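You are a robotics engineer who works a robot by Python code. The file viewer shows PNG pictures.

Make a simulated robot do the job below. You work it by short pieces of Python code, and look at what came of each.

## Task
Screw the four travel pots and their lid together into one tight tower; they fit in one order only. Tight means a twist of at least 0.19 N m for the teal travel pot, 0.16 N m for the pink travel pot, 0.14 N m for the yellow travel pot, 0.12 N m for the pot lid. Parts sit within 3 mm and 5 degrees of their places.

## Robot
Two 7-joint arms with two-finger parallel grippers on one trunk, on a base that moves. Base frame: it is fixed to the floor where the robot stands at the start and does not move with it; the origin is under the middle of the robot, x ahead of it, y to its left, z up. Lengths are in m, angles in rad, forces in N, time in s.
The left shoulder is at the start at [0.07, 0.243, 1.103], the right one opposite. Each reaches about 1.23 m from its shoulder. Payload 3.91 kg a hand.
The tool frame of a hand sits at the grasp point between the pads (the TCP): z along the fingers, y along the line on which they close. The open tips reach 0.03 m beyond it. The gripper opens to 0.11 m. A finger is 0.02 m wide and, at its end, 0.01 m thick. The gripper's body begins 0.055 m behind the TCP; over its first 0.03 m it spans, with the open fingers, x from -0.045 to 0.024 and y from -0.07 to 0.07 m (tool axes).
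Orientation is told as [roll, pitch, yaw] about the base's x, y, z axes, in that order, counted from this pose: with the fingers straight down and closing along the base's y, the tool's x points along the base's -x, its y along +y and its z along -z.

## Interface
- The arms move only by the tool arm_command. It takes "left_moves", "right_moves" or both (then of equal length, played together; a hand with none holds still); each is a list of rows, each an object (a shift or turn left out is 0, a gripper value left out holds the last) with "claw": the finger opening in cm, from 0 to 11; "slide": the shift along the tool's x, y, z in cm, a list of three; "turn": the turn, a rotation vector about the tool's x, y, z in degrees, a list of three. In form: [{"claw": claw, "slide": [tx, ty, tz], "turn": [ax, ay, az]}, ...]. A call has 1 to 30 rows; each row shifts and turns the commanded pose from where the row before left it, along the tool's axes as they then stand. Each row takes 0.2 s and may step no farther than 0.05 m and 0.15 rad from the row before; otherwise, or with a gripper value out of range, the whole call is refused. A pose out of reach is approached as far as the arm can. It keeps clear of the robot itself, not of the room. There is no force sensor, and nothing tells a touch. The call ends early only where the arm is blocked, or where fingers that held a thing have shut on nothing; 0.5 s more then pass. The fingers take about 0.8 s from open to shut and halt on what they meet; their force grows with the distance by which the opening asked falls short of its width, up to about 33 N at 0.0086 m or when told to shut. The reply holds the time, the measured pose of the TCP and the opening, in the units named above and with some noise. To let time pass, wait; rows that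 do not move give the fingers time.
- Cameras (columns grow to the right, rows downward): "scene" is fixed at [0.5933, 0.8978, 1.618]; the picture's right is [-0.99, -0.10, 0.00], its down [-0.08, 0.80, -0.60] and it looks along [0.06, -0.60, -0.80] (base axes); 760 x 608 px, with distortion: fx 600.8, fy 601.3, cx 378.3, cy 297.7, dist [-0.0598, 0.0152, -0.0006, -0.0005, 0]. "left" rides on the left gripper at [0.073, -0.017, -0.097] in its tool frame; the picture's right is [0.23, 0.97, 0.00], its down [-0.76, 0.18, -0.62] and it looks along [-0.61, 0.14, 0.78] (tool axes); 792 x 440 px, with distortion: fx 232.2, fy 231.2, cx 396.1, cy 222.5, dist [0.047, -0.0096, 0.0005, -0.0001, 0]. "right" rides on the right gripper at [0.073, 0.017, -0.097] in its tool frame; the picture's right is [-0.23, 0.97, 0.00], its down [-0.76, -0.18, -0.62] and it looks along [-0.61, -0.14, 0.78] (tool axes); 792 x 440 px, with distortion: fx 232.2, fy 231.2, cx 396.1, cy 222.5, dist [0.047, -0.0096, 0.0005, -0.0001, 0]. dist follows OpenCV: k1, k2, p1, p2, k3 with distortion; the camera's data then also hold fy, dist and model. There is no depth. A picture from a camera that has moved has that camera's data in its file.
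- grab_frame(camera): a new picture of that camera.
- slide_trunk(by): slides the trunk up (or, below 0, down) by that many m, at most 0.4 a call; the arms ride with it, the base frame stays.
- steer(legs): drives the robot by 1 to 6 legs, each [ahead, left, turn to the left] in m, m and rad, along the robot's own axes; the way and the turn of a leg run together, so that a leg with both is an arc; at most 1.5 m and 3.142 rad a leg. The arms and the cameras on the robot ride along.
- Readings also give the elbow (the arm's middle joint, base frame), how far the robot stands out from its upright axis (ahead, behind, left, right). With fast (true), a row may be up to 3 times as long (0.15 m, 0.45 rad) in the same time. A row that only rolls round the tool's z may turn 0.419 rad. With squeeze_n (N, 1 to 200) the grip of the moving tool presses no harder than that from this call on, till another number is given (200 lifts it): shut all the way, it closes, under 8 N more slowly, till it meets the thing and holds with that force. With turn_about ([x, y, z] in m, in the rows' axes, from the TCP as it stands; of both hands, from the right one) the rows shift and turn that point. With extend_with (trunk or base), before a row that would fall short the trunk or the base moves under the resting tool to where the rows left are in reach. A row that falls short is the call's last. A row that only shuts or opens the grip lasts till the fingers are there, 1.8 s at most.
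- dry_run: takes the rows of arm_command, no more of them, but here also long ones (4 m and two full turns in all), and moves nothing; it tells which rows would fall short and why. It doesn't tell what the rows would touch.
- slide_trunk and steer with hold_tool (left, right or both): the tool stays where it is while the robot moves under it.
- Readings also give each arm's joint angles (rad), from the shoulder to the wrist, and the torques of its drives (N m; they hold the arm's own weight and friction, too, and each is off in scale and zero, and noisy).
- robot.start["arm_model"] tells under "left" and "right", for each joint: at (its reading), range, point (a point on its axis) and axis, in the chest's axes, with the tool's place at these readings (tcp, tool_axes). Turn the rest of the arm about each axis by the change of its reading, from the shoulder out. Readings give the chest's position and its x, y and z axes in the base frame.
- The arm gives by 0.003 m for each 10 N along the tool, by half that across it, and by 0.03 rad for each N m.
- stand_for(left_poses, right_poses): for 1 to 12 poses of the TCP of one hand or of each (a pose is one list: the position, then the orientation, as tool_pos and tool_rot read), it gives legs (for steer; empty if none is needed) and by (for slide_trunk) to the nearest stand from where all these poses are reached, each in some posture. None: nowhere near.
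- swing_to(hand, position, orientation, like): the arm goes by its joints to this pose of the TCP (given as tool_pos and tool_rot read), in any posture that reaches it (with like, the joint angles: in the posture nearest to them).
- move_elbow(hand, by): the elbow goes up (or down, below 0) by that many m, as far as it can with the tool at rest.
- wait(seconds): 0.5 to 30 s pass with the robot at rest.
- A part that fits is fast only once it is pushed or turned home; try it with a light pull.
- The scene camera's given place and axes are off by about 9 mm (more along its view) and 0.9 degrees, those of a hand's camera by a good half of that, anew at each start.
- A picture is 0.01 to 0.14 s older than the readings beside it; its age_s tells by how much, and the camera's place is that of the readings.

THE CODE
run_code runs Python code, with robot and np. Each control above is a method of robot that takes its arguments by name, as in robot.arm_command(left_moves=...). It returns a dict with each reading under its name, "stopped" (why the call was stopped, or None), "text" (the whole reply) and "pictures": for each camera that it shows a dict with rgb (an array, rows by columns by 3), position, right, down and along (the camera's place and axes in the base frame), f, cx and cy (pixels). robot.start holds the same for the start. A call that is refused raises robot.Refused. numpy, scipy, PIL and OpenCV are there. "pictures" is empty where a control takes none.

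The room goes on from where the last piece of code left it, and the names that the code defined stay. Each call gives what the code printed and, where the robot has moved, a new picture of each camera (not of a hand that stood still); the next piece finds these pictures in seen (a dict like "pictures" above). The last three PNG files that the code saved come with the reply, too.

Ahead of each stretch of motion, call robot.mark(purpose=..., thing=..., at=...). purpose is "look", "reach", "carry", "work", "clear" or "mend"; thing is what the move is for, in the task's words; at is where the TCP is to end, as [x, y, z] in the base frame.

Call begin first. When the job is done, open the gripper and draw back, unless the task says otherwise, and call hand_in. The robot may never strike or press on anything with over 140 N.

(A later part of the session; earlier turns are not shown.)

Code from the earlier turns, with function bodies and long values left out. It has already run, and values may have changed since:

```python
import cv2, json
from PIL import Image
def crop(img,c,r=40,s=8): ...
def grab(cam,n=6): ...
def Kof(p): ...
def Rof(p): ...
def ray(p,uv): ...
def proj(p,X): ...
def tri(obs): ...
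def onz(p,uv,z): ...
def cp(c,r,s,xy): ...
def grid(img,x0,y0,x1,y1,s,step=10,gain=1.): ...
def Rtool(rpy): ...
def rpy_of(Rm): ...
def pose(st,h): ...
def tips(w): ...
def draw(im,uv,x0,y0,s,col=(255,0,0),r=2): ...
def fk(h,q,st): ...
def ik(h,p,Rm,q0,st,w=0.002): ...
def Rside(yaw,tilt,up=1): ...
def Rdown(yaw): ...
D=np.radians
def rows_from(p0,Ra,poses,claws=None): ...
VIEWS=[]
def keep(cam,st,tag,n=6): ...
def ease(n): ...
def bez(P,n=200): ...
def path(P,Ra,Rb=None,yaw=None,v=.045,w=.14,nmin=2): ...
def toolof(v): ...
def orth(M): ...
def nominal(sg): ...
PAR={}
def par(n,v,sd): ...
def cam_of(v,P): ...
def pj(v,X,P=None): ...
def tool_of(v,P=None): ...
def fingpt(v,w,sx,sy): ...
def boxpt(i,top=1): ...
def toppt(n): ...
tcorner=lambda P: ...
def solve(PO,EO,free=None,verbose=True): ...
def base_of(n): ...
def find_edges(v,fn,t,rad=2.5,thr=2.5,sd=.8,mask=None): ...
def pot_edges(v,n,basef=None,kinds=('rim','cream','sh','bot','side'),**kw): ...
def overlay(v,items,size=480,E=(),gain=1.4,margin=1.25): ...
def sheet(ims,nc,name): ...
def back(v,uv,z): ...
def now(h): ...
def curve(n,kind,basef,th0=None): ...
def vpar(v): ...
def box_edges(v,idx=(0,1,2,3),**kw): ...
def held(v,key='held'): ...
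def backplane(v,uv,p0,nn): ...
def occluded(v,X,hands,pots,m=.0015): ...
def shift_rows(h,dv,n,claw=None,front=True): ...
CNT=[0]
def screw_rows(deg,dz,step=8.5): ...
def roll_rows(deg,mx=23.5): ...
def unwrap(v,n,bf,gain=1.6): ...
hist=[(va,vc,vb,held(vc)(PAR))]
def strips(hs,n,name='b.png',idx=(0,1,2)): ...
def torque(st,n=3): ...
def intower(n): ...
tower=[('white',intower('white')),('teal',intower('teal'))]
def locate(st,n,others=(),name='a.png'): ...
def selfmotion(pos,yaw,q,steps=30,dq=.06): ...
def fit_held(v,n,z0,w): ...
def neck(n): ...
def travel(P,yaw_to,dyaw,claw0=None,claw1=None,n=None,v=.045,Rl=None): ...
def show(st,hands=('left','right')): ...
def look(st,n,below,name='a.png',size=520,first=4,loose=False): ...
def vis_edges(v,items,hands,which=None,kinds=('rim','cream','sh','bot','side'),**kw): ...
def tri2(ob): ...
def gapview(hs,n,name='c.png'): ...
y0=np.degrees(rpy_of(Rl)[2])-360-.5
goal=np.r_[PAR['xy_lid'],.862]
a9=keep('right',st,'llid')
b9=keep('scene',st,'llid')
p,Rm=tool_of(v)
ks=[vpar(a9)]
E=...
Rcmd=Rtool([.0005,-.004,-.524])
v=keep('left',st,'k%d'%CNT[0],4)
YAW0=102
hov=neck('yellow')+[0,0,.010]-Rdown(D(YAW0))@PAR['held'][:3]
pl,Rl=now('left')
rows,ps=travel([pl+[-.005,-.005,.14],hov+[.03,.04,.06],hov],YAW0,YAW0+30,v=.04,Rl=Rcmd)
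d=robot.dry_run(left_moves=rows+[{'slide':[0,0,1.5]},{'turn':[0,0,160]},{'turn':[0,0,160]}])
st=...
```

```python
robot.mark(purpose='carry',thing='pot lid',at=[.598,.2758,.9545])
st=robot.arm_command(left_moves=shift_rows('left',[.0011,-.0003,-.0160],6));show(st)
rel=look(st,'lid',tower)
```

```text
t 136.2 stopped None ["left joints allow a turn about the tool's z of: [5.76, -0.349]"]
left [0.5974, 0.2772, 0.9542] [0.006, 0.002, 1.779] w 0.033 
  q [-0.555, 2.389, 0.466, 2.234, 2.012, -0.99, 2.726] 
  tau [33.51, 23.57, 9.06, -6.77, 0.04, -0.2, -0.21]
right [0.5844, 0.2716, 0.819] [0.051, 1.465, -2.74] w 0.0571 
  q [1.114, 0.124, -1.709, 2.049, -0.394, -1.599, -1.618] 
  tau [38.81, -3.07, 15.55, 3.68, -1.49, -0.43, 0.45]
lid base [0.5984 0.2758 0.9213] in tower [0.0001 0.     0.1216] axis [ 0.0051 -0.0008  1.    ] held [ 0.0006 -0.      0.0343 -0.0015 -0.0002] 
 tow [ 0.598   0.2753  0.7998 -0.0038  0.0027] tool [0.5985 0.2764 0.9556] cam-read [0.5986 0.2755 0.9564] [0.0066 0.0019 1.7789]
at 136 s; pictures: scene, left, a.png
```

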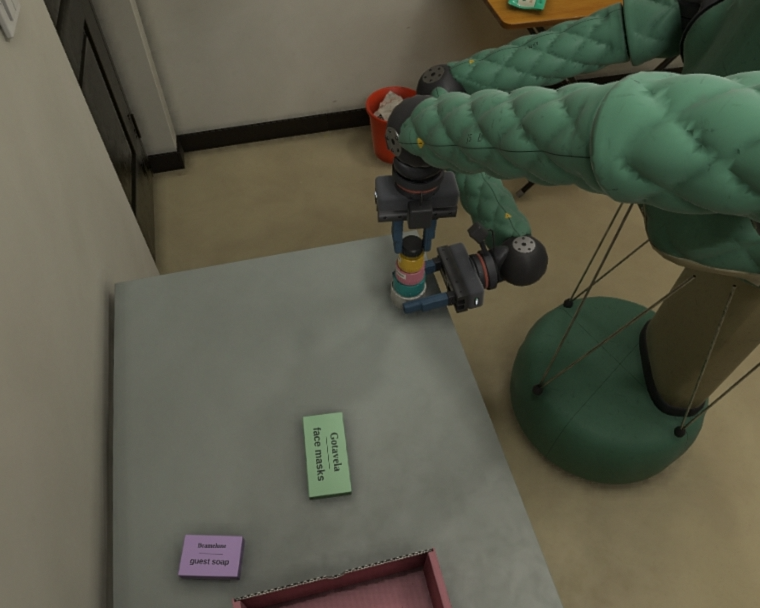

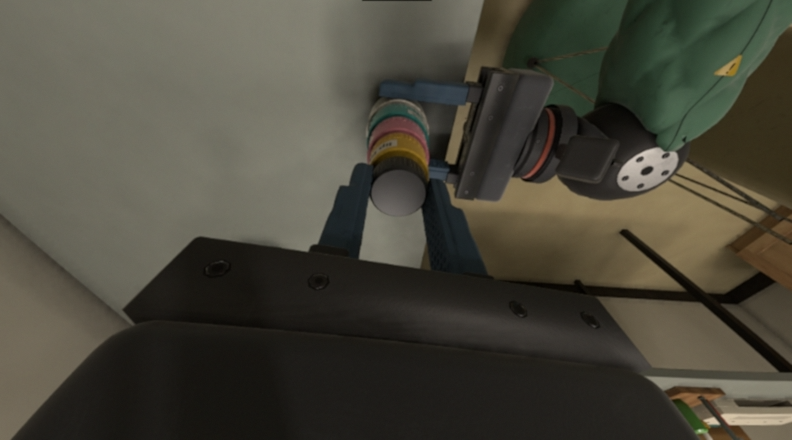

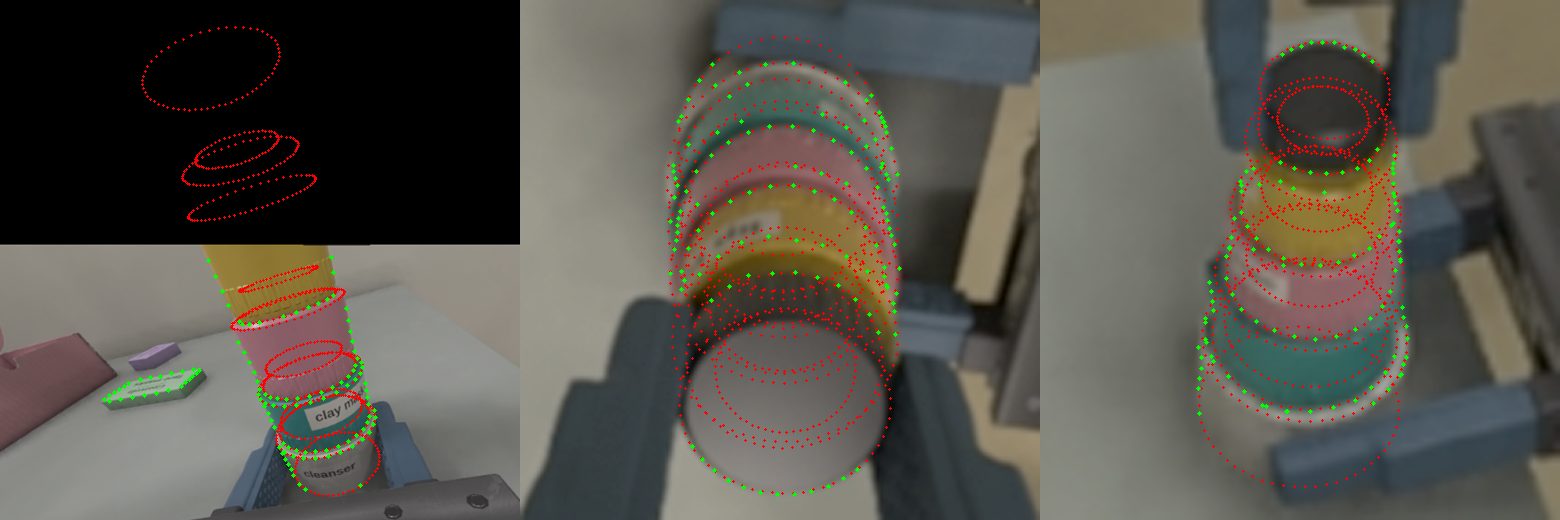

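```python
robot.mark(purpose='work',thing='pot lid',at=[.598,.276,.953])
rows=screw_rows(255,.0021);rows[0]['slide'][2]+=.03
st=robot.arm_command(left_moves=rows,turn_about=[.0003,0,0]);show(st)
rel=look(st,'lid',tower)
```

```text
t 142.6 stopped None ["left joints allow a turn about the tool's z of: [1.396, -4.712]"]
left [0.5974, 0.277, 0.9529] [0.001, -0.006, -2.67] w 0.033 
  q [-0.85, 2.15, 0.871, 2.232, 1.826, -1.295, -1.599] 
  tau [32.33, 20.79, 9.2, -4.47, -0.11, -0.58, -0.12]
right [0.5845, 0.2718, 0.819] [0.041, 1.465, -2.747] w 0.0571 
  q [1.114, 0.124, -1.707, 2.049, -0.393, -1.599, -1.618] 
  tau [39.01, -1.38, 16.74, 3.76, -1.71, -0.62, 0.43]
lid base [0.599  0.2757 0.9193] in tower [ 0.0004 -0.0001  0.1197] axis [-0.0025 -0.0014  1.    ] held [ 0.0006  0.0002  0.0349 -0.0009 -0.0002] 
 tow [ 0.5978  0.2753  0.7996 -0.0051  0.0065] tool [0.5985 0.2757 0.9542] cam-read [0.5987 0.2758 0.9545] [-0.     -0.0059 -2.6692]
at 143 s; pictures: scene, left, a.png
```

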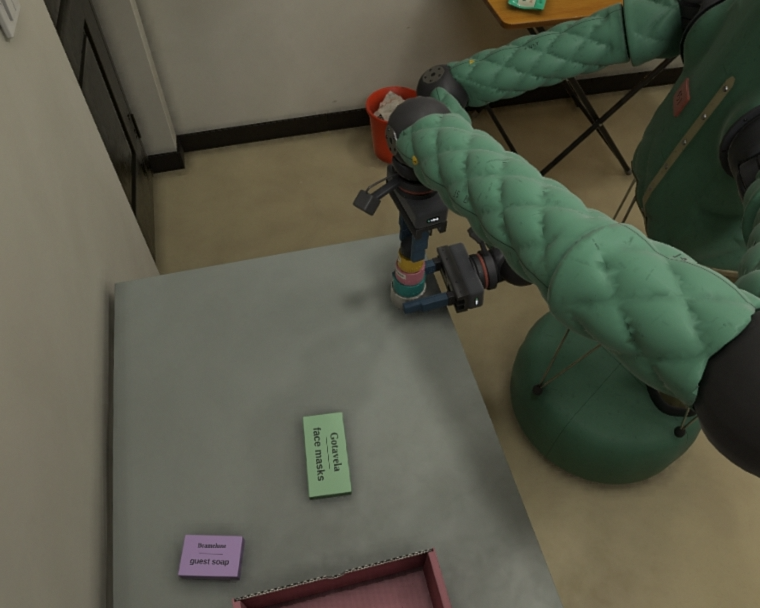

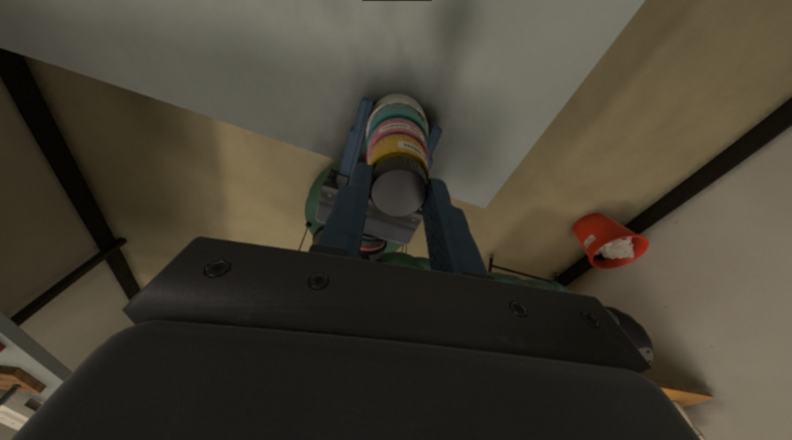

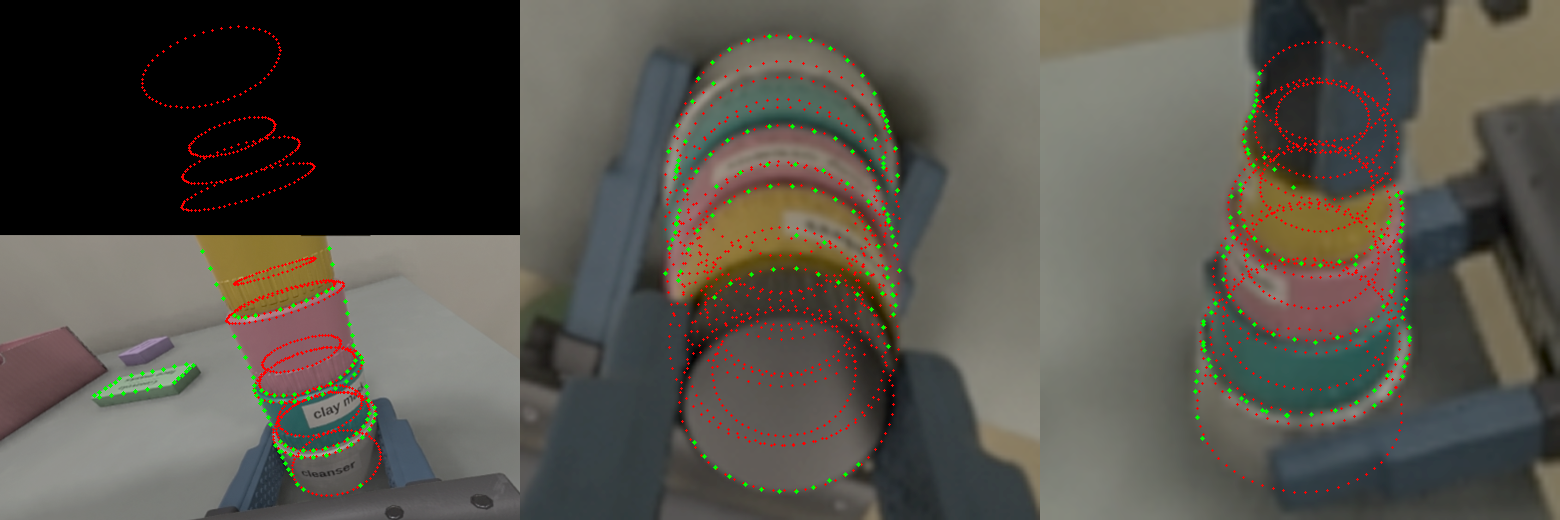

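```python
rows=screw_rows(66,.0003)+[{'claw':4.7,'slide':[0,0,-.16]},{'claw':4.7}]+roll_rows(-263)+[{'claw':0}]
d=robot.dry_run(left_moves=rows);print(len(rows),d['text'])
if 'every row' in d['text']:
    robot.mark(purpose='work',thing='pot lid',at=[.598,.276,.953])
    st=robot.arm_command(left_moves=rows);show(st)
    rel=look(st,'lid',tower,loose=True)
```

```text
25 every row is in reach
t 148.8 stopped None ["left joints allow a turn about the tool's z of: [4.887, -1.396]"]
left [0.5971, 0.2772, 0.9513] [0.006, 0.004, 0.765] w 0.0339 
  q [-0.604, 2.335, 0.534, 2.234, 1.96, -1.052, 1.752] 
  tau [35.36, 25.35, 11.0, -7.58, 0.4, -0.04, -0.19]
right [0.5843, 0.2715, 0.819] [0.048, 1.467, -2.744] w 0.0571 
  q [1.114, 0.124, -1.709, 2.049, -0.396, -1.599, -1.616] 
  tau [38.68, -2.55, 16.71, 3.3, -1.22, -0.32, 0.48]
lid base [0.5982 0.2759 0.918 ] in tower [-0.0001  0.0002  0.1183] axis [ 0.0035 -0.0087  1.    ] held [ 0.0007  0.0001  0.0349 -0.0011  0.0002] 
 tow [ 0.5977  0.275   0.7998 -0.0053  0.0046] tool [0.599  0.2762 0.9529] cam-read [0.5986 0.2756 0.9531] [0.0058 0.0035 0.7665]
at 149 s; pictures: scene, left, a.png
```

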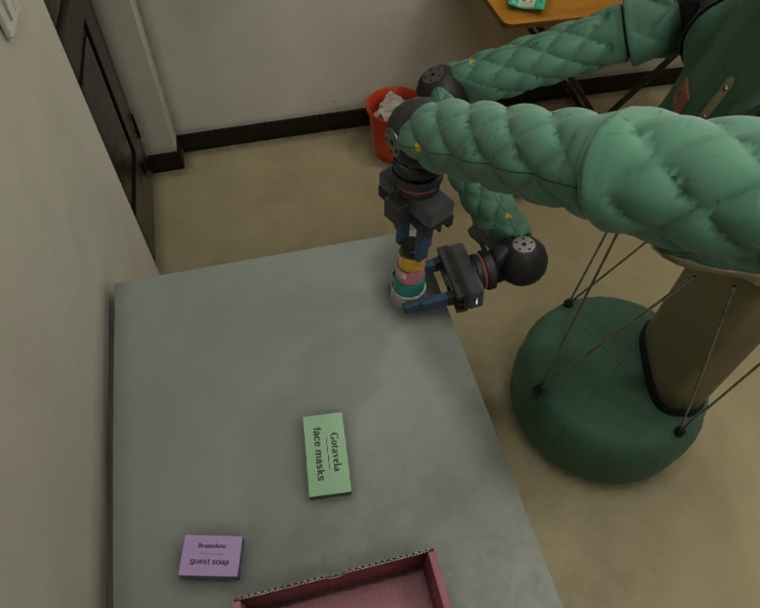

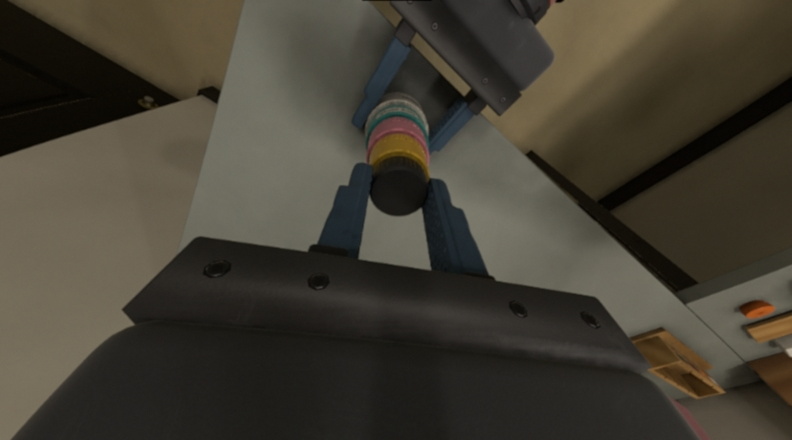

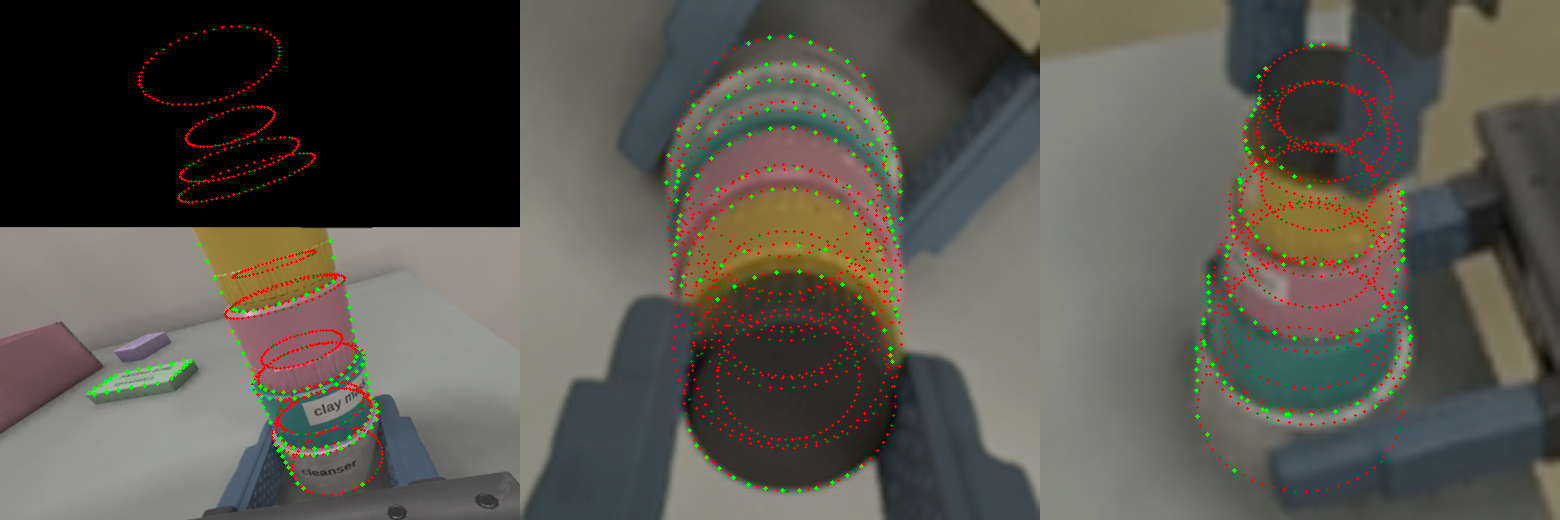

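```python
robot.mark(purpose='work',thing='pot lid',at=[.598,.276,.951])
ta=[.0005,0,0]
st=robot.arm_command(left_moves=screw_rows(203,.0014),turn_about=ta);show(st,['left'])
if st['left_joint torques'][6]>-.48:
    st=robot.arm_command(left_moves=screw_rows(22,.0001,5.5),turn_about=ta);show(st,['left'])
torque(st)
rel=look(st,'lid',tower,loose=True)
```

```text
t 154.0 stopped None ["left joints allow a turn about the tool's z of: [1.222, -4.887]"]
left [0.5967, 0.2757, 0.9495] [-0.001, -0.006, -2.773] w 0.0339 
  q [-0.85, 2.154, 0.864, 2.236, 1.822, -1.292, -1.696] 
  tau [35.0, 21.49, 11.19, -3.34, 0.17, -0.42, -0.31]
t 155.2 stopped None ["left joints allow a turn about the tool's z of: [0.873, -5.236]"]
left [0.5964, 0.2756, 0.9493] [-0.003, -0.002, 3.127] w 0.0337 
  q [-0.827, 2.164, 0.834, 2.241, 1.824, -1.272, -2.08] 
  tau [35.13, 21.98, 12.0, -4.66, 0.27, -0.3, -0.31]
tau7 [-0.31, -0.29, -0.36, -0.23] mean -0.298
lid base [0.5986 0.2755 0.9166] in tower [ 0.0003 -0.0005  0.1169] axis [-0.0048 -0.0015  1.    ] held [ 0.0015  0.0004  0.0333 -0.0009  0.    ] 
 tow [ 0.5978  0.2755  0.7997 -0.0033  0.0046] tool [0.597  0.2759 0.9499] cam-read [0.5972 0.2755 0.9508] [-0.0004 -0.0005  3.1271]
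at 157 s; pictures: scene, left, a.png
```

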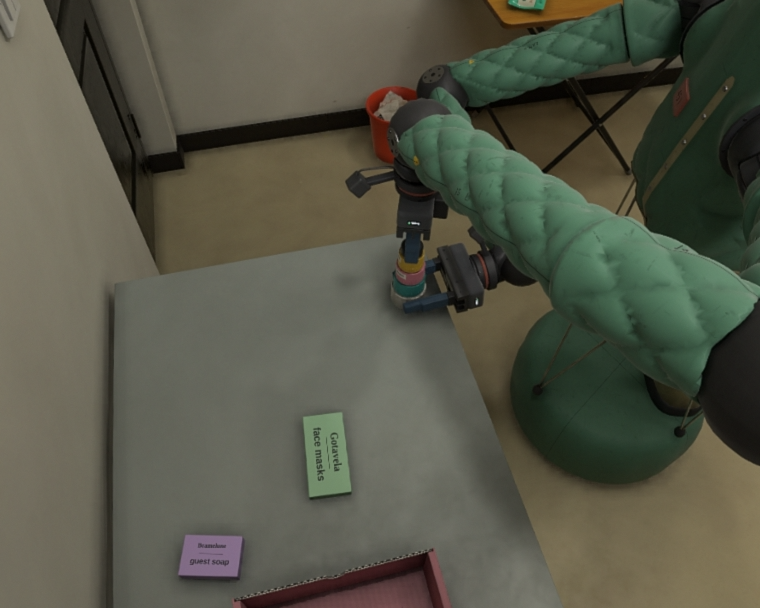

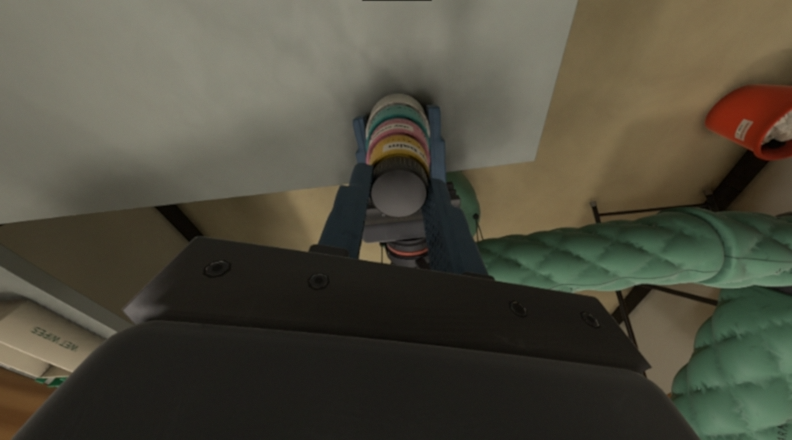

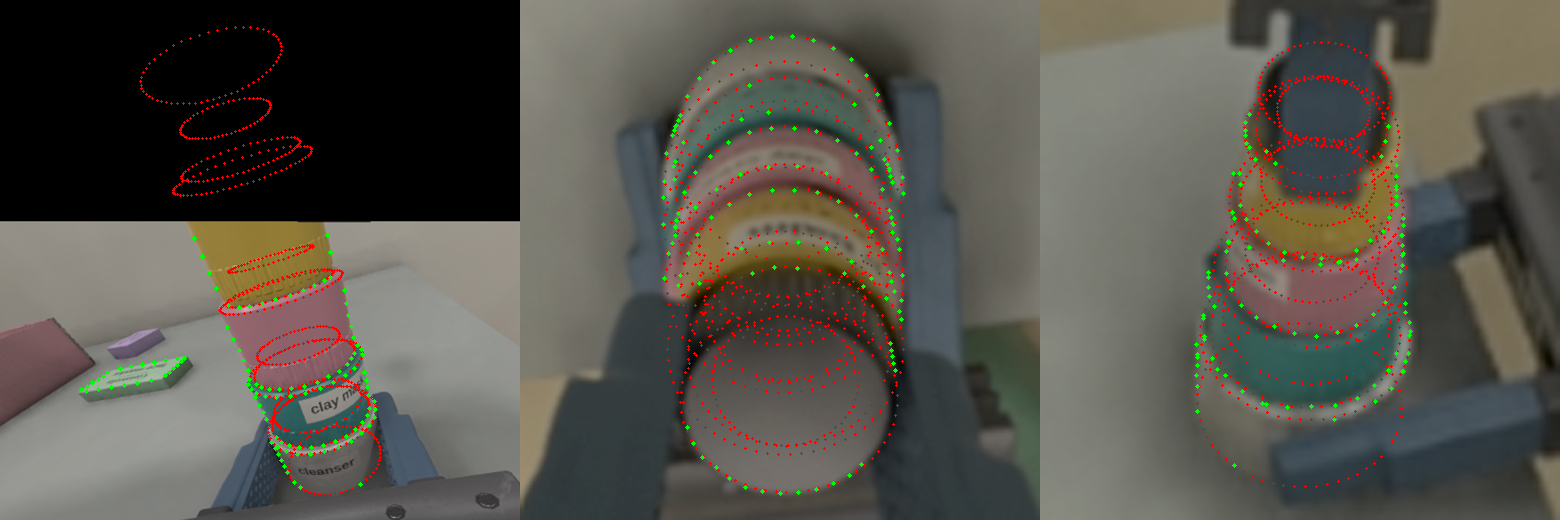

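```python
robot.mark(purpose='work',thing='pot lid',at=[.598,.276,.950])
for i in range(3):
    st=robot.arm_command(left_moves=screw_rows(16,.0001,5.5),turn_about=ta);show(st,['left'])
    if st['left_joint torques'][6]<-.46: break
torque(st)
rel=look(st,'lid',tower,loose=True)
```

```text
t 157.6 stopped None ["left joints allow a turn about the tool's z of: [0.524, -5.585]"]
left [0.5966, 0.2755, 0.9495] [0.004, -0.003, 2.855] w 0.0336 
  q [-0.84, 2.155, 0.848, 2.238, 1.824, -1.278, -2.358] 
  tau [35.04, 22.7, 11.96, -3.6, 0.0, -0.2, -0.38]
t 158.8 stopped None ["left joints allow a turn about the tool's z of: [0.349, -5.76]"]
left [0.5968, 0.2764, 0.9499] [0.001, -0.003, 2.567] w 0.0333 
  q [-0.848, 2.154, 0.86, 2.238, 1.82, -1.288, -2.641] 
  tau [35.84, 23.47, 12.86, -4.23, 0.28, -0.22, -0.48]
tau7 [-0.48, -0.37, -0.37, -0.39] mean -0.402
lid base [0.5984 0.2752 0.9169] in tower [-0.     -0.0002  0.1172] axis [ 0.0001 -0.0027  1.    ] held [ 0.0007  0.0001  0.0334 -0.0011  0.0004] 
 tow [ 0.5977  0.2751  0.7997 -0.0026  0.0055] tool [0.598  0.2756 0.9503] cam-read [0.5984 0.2749 0.9503] [ 0.0013 -0.0058  2.5674]
at 160 s; pictures: scene, left, a.png
```

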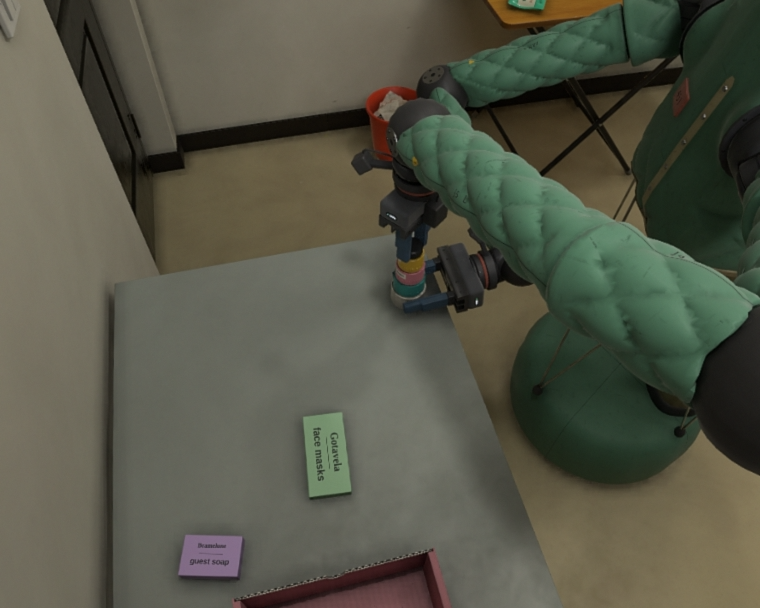

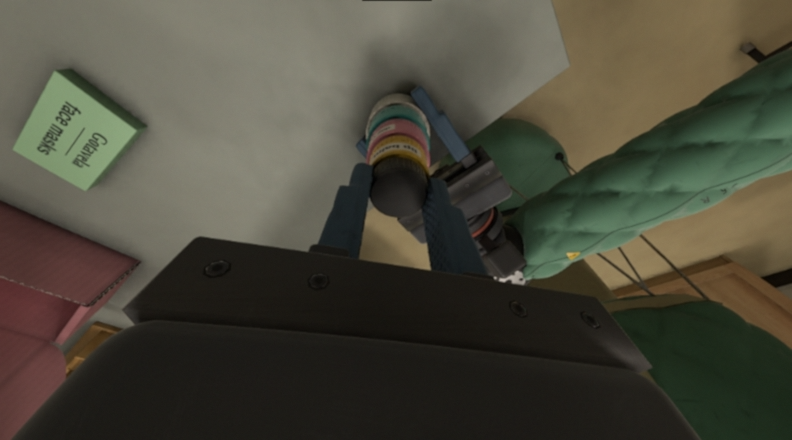

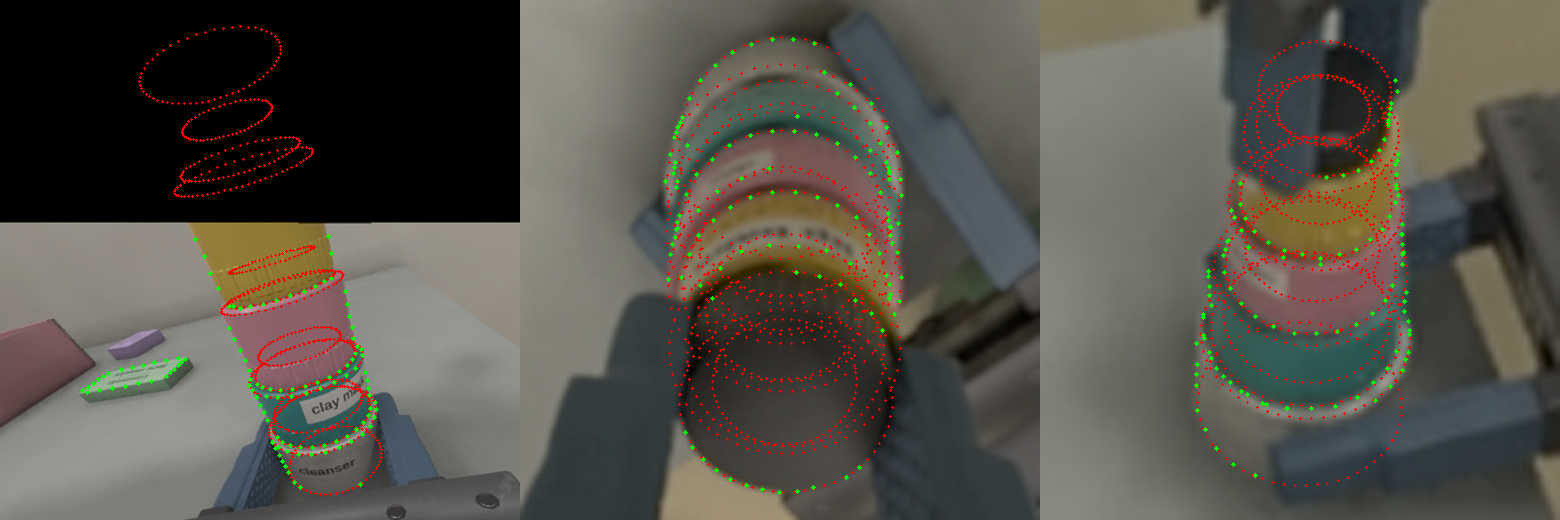

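```python
robot.mark(purpose='work',thing='pot lid',at=[.598,.276,.950])
st=robot.arm_command(left_moves=[{'claw':0}]+[{'turn':[0,0,3.5]}]*4,squeeze_n=25);show(st);torque(st)
rel=look(st,'lid',tower,loose=True)
Image.fromarray(np.hstack([grid(h[1]['rgb'],360,130,440,225,5,200,2.2) for h in hist[-4:]])).save('b.png')
```

```text
t 161.5 stopped None ["left joints allow a turn about the tool's z of: [0.0, -6.109]"]
left [0.5961, 0.2756, 0.9486] [0.005, -0.001, 2.333] w 0.0336 
  q [-0.867, 2.143, 0.883, 2.238, 1.815, -1.3, -2.871] 
  tau [35.83, 22.45, 13.27, -3.92, 0.33, -0.1, -0.38]
right [0.5841, 0.2713, 0.8191] [0.032, 1.467, -2.767] w 0.0571 
  q [1.11, 0.122, -1.709, 2.049, -0.4, -1.609, -1.616] 
  tau [39.83, -1.96, 16.0, 4.32, -1.22, 0.14, 0.38]
tau7 [-0.38, -0.49, -0.61, -0.45] mean -0.482
lid base [0.598  0.2752 0.9164] in tower [-0.0003 -0.0002  0.1165] axis [0.0017 0.0025 1.    ] held [ 0.0012 -0.      0.0336 -0.0012  0.0006] 
 tow [ 0.5979  0.2752  0.7998 -0.0012  0.0042] tool [0.5974 0.2761 0.95  ] cam-read [0.5978 0.2752 0.9509] [ 0.0042 -0.0021  2.3339]
at 163 s; pictures: scene, left, a.png, b.png
```

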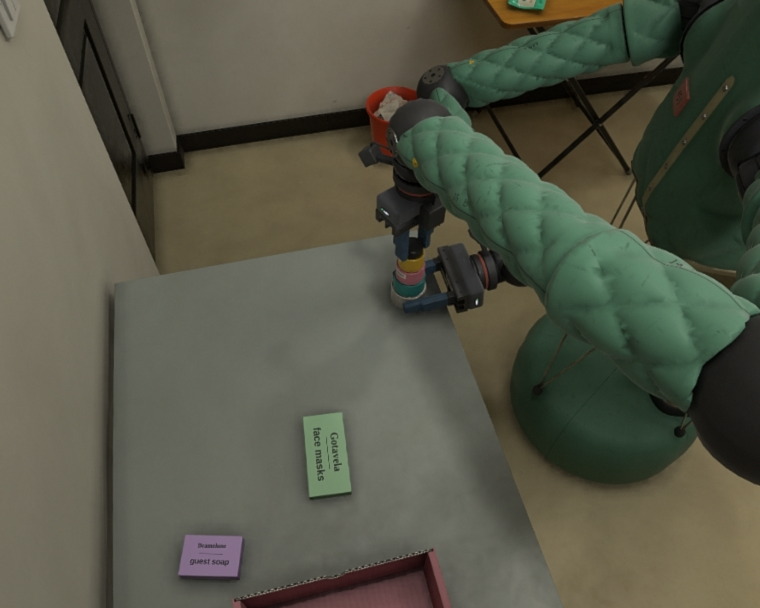

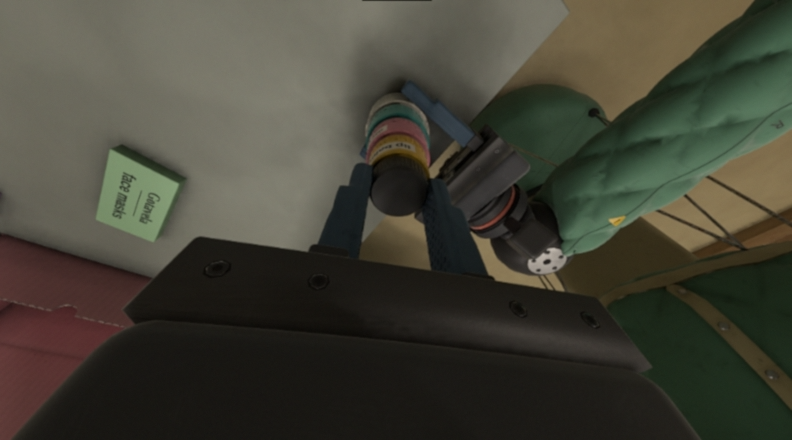

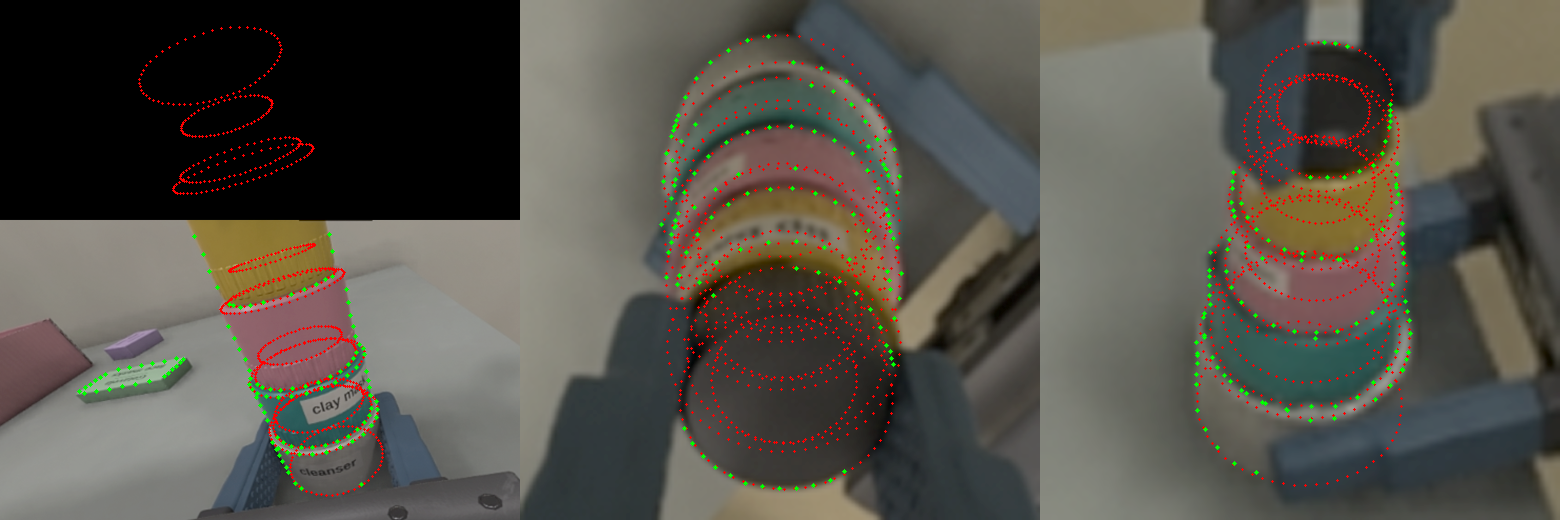

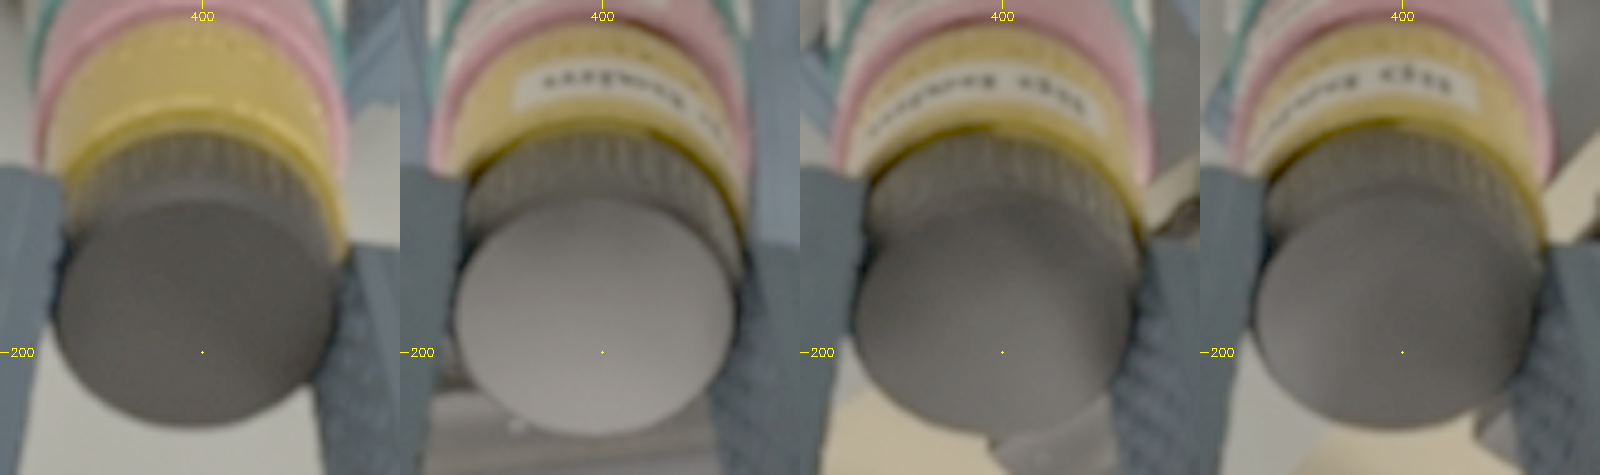

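```python
T=[robot.wait(seconds=.5)['left_joint torques'][6] for i in range(8)];print(T,np.mean(T),np.std(T)/np.sqrt(8))
free=[v['st']['left_joint torques'][6] for v in VIEWS if v['cam']=='left' and v['st']['left_grip_width']>.053]
print('free-air baseline',np.mean(free),np.std(free),len(free))
```

```text
[-0.53, -0.52, -0.49, -0.5, -0.46, -0.6, -0.61, -0.54] -0.53125 0.017178975158605937
free-air baseline -0.2957142857142857 0.042039825627320455 14
at 167 s; pictures: scene
```

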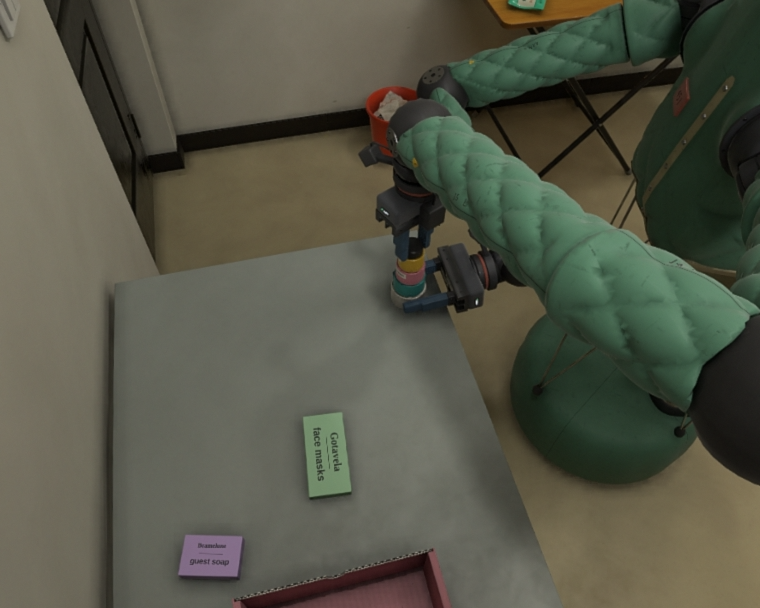

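```python
e=np.diff(np.r_[0,ease(6)])
rL=[{'claw':6.0}]+[{'slide':[0,0,-11*float(x)]} for x in e]
rR=[{'claw':8.5}]+[{'slide':[1.0*float(x),0,-10*float(x)]} for x in e]
d=robot.dry_run(left_moves=rL,right_moves=rR);print(d['text'])
if 'every row' in d['text']:
    robot.mark(purpose='clear',thing='tower of travel pots',at=[.597,.276,1.06])
    st=robot.arm_command(left_moves=rL,right_moves=rR);show(st)
    af,cf,bf_=keep('right',st,'fin'),keep('left',st,'fin'),keep('scene',st,'fin')
    par('z_lid',.1163,.002);full=tower+[('lid',intower('lid'))]
    ks=[vpar(af),vpar(cf)];par('tow',np.r_[PAR['tow'][:2],PAR['zt'],0,0],[.002,.002,.0003,.01,.01])
    for n in('teal','pink','yellow'): par('z_'+n,PAR['z_'+n],.002)
    for it,rad in enumerate([3,2,1.5]):
        E=[x for w in(af,cf,bf_) for x in vis_edges(w,full,[(af,.085),(cf,.06)],rad=rad if w is af else 1.5)]+box_edges(af,rad=1.5)
        solve([],E,ks+['tow','z_teal','z_pink','z_yellow','z_lid'],verbose=it==2)
    sheet([overlay(w,full,520,(),margin=1.1) for w in(af,cf,bf_)],3,'a.png')
    Image.fromarray(np.hstack([grid(af['rgb'],250,0,450,240,4,500,1.3),grid(bf_['rgb'],370,222,450,318,10,500,1.3)])).save('b.png')
```

```text
every row is in reach
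t 169.6 stopped None ["left joints allow a turn about the tool's z of: [0.0, -6.283]", "right joints allow a turn about the tool's z of: [3.665, -2.443]"]
left [0.5965, 0.2763, 1.0596] [0.006, -0.002, 2.324] w 0.0596 
  q [-0.74, 2.145, 0.962, 2.183, 1.984, -1.44, -2.934] 
  tau [34.89, 25.2, 12.54, -8.18, 0.2, -0.13, -0.26]
right [0.4921, 0.2372, 0.8383] [0.044, 1.465, -2.744] w 0.0846 
  q [1.077, 0.12, -1.754, 2.232, -0.459, -1.784, -1.676] 
  tau [33.57, -1.31, 14.87, 3.12, -1.26, -0.22, 0.49]
cost 61.62732068288181 460
d_right_fin [-0.0007 -0.0008  0.      0.0016 -0.0007 -0.0008] +- [0.6 0.5 0.6 1.3 2.  2. ]
d_left_fin [ 0.0003 -0.0009 -0.0006 -0.002   0.      0.0002] +- [0.6 0.6 0.8 1.9 1.9 2.5]
tow [ 0.5981  0.2749  0.8    -0.0005 -0.0016] +- [0.2 0.4 0.3 2.3 2.4]
z_teal [0.0311] +- [0.4]
z_pink [0.0592] +- [0.4]
z_yellow [0.0876] +- [0.3]
z_lid [0.116] +- [0.4]
at 170 s; pictures: scene, right, left, a.png, b.png
```

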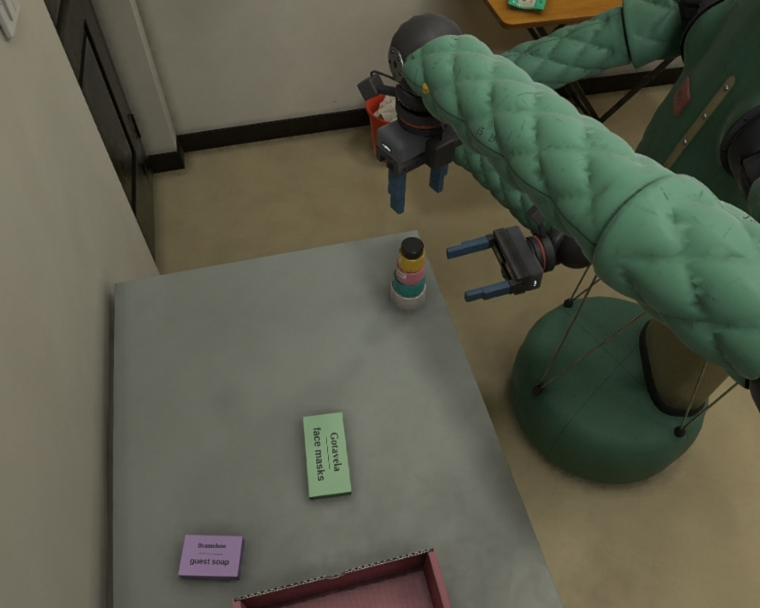

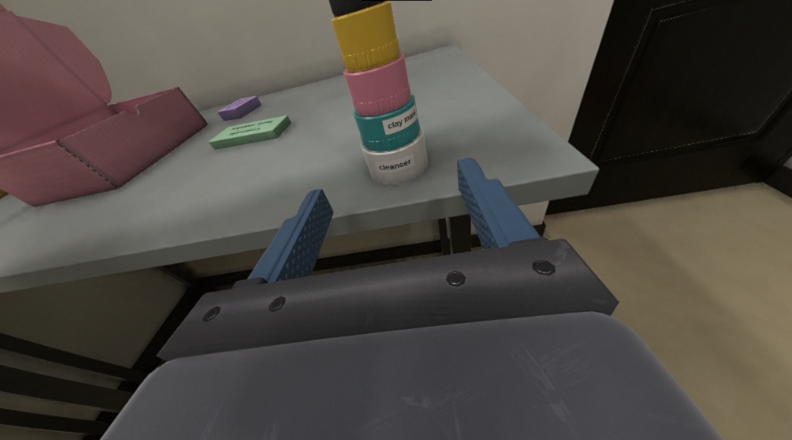

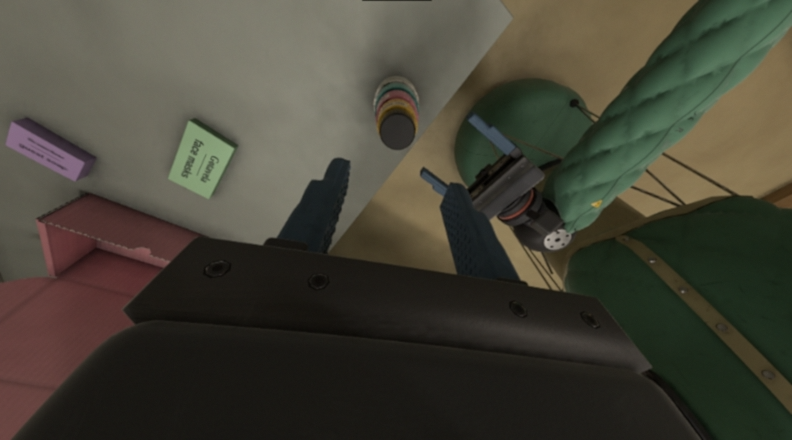

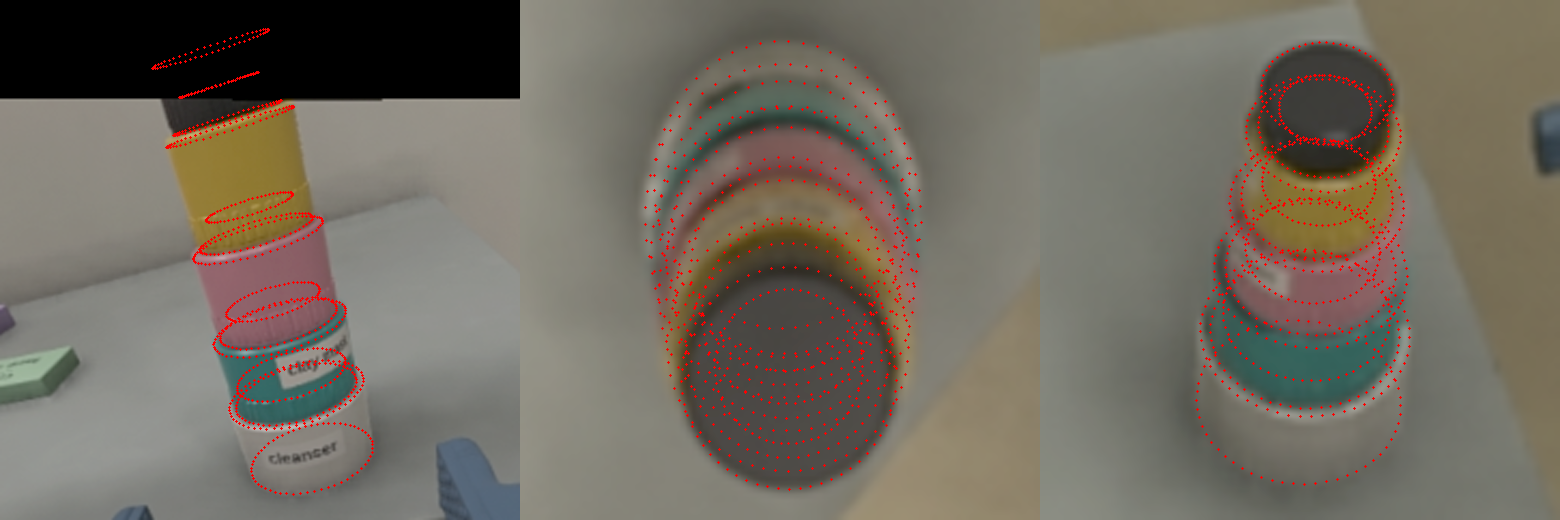

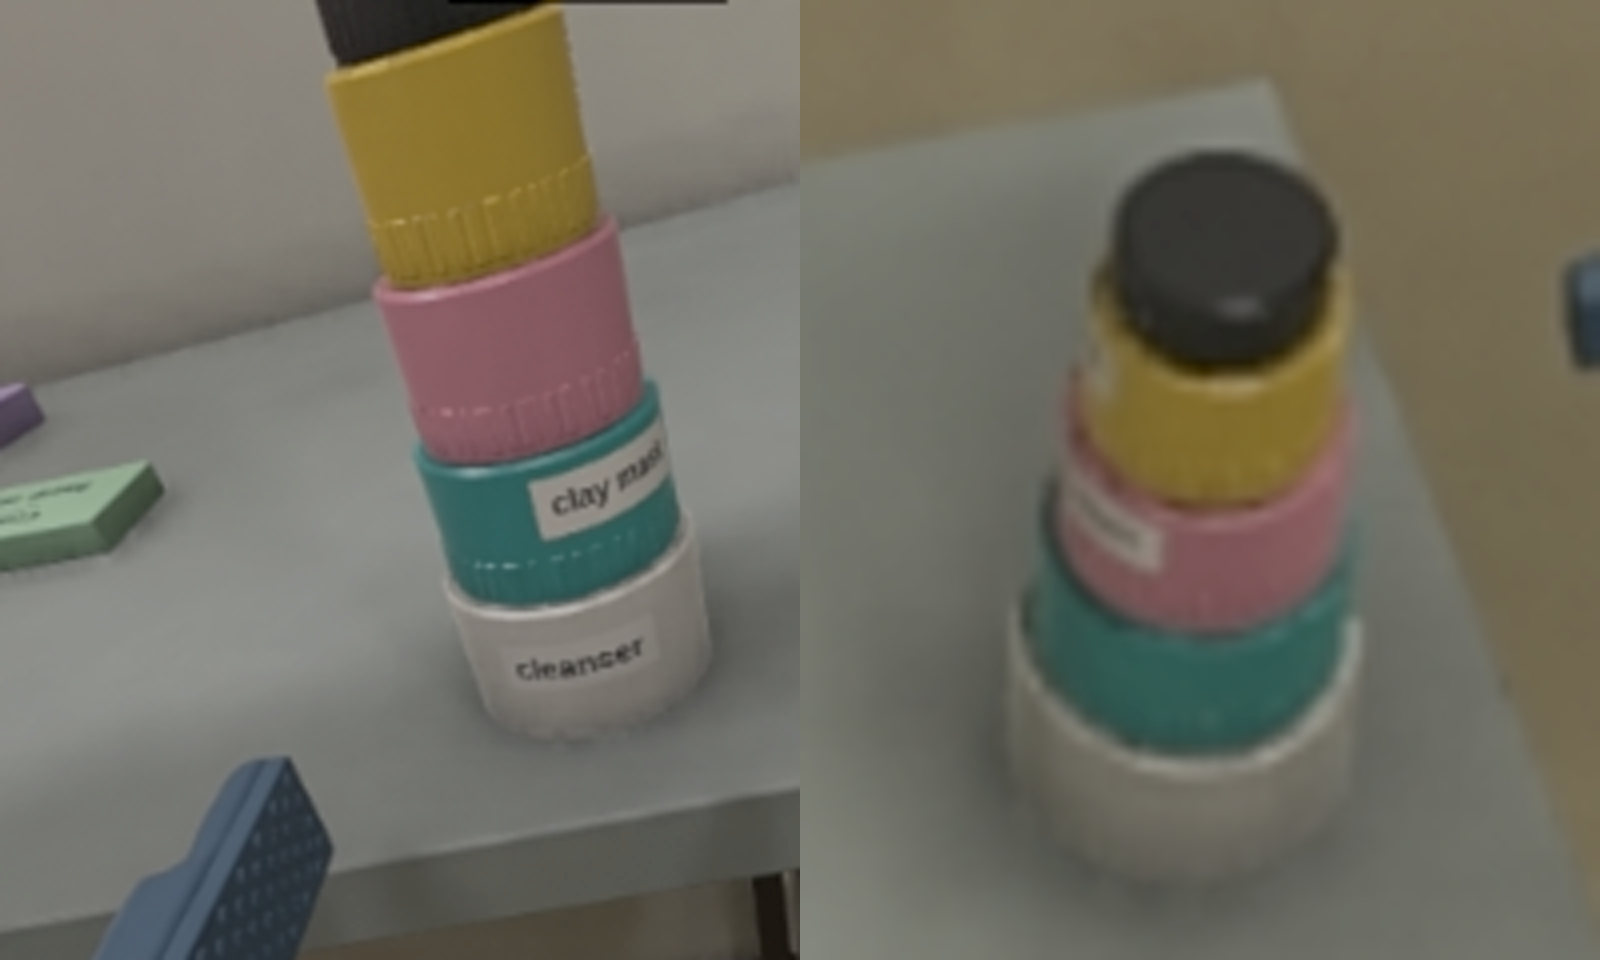

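```python
sel=[v for v in VIEWS if v['cam']=='left' and abs(abs(v['st']['left_tool_rot'][2])-3.11)<.04]
xs,ys=np.meshgrid(np.linspace(.3,-.15,450),np.linspace(.65,1.05,400));ims=[]
for v in sel:
    uv=pj(v,np.c_[xs.ravel(),ys.ravel(),np.full(xs.size,.8)]).astype(np.float32).reshape(400,450,2)
    im=cv2.remap(v['rgb'],uv[...,0],uv[...,1],cv2.INTER_CUBIC);cv2.putText(im,'t=%.0f'%v['st']['time_s'],(10,20),0,.6,(255,255,0),1);ims.append(im)
sheet(ims,len(ims),'a.png')
```

```text
at 170 s; pictures: a.png
```

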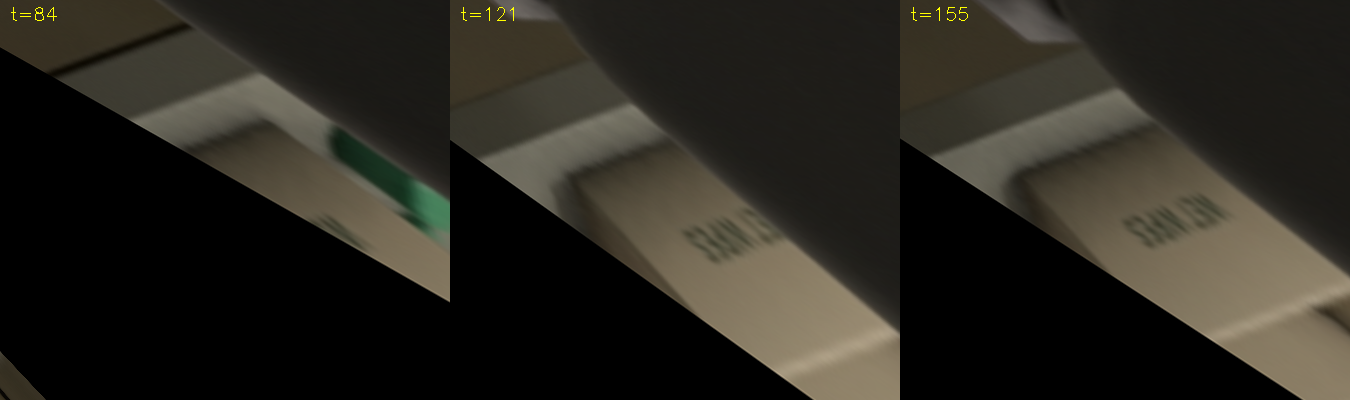

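Request:
hand_in()

```text
Handed in.
```

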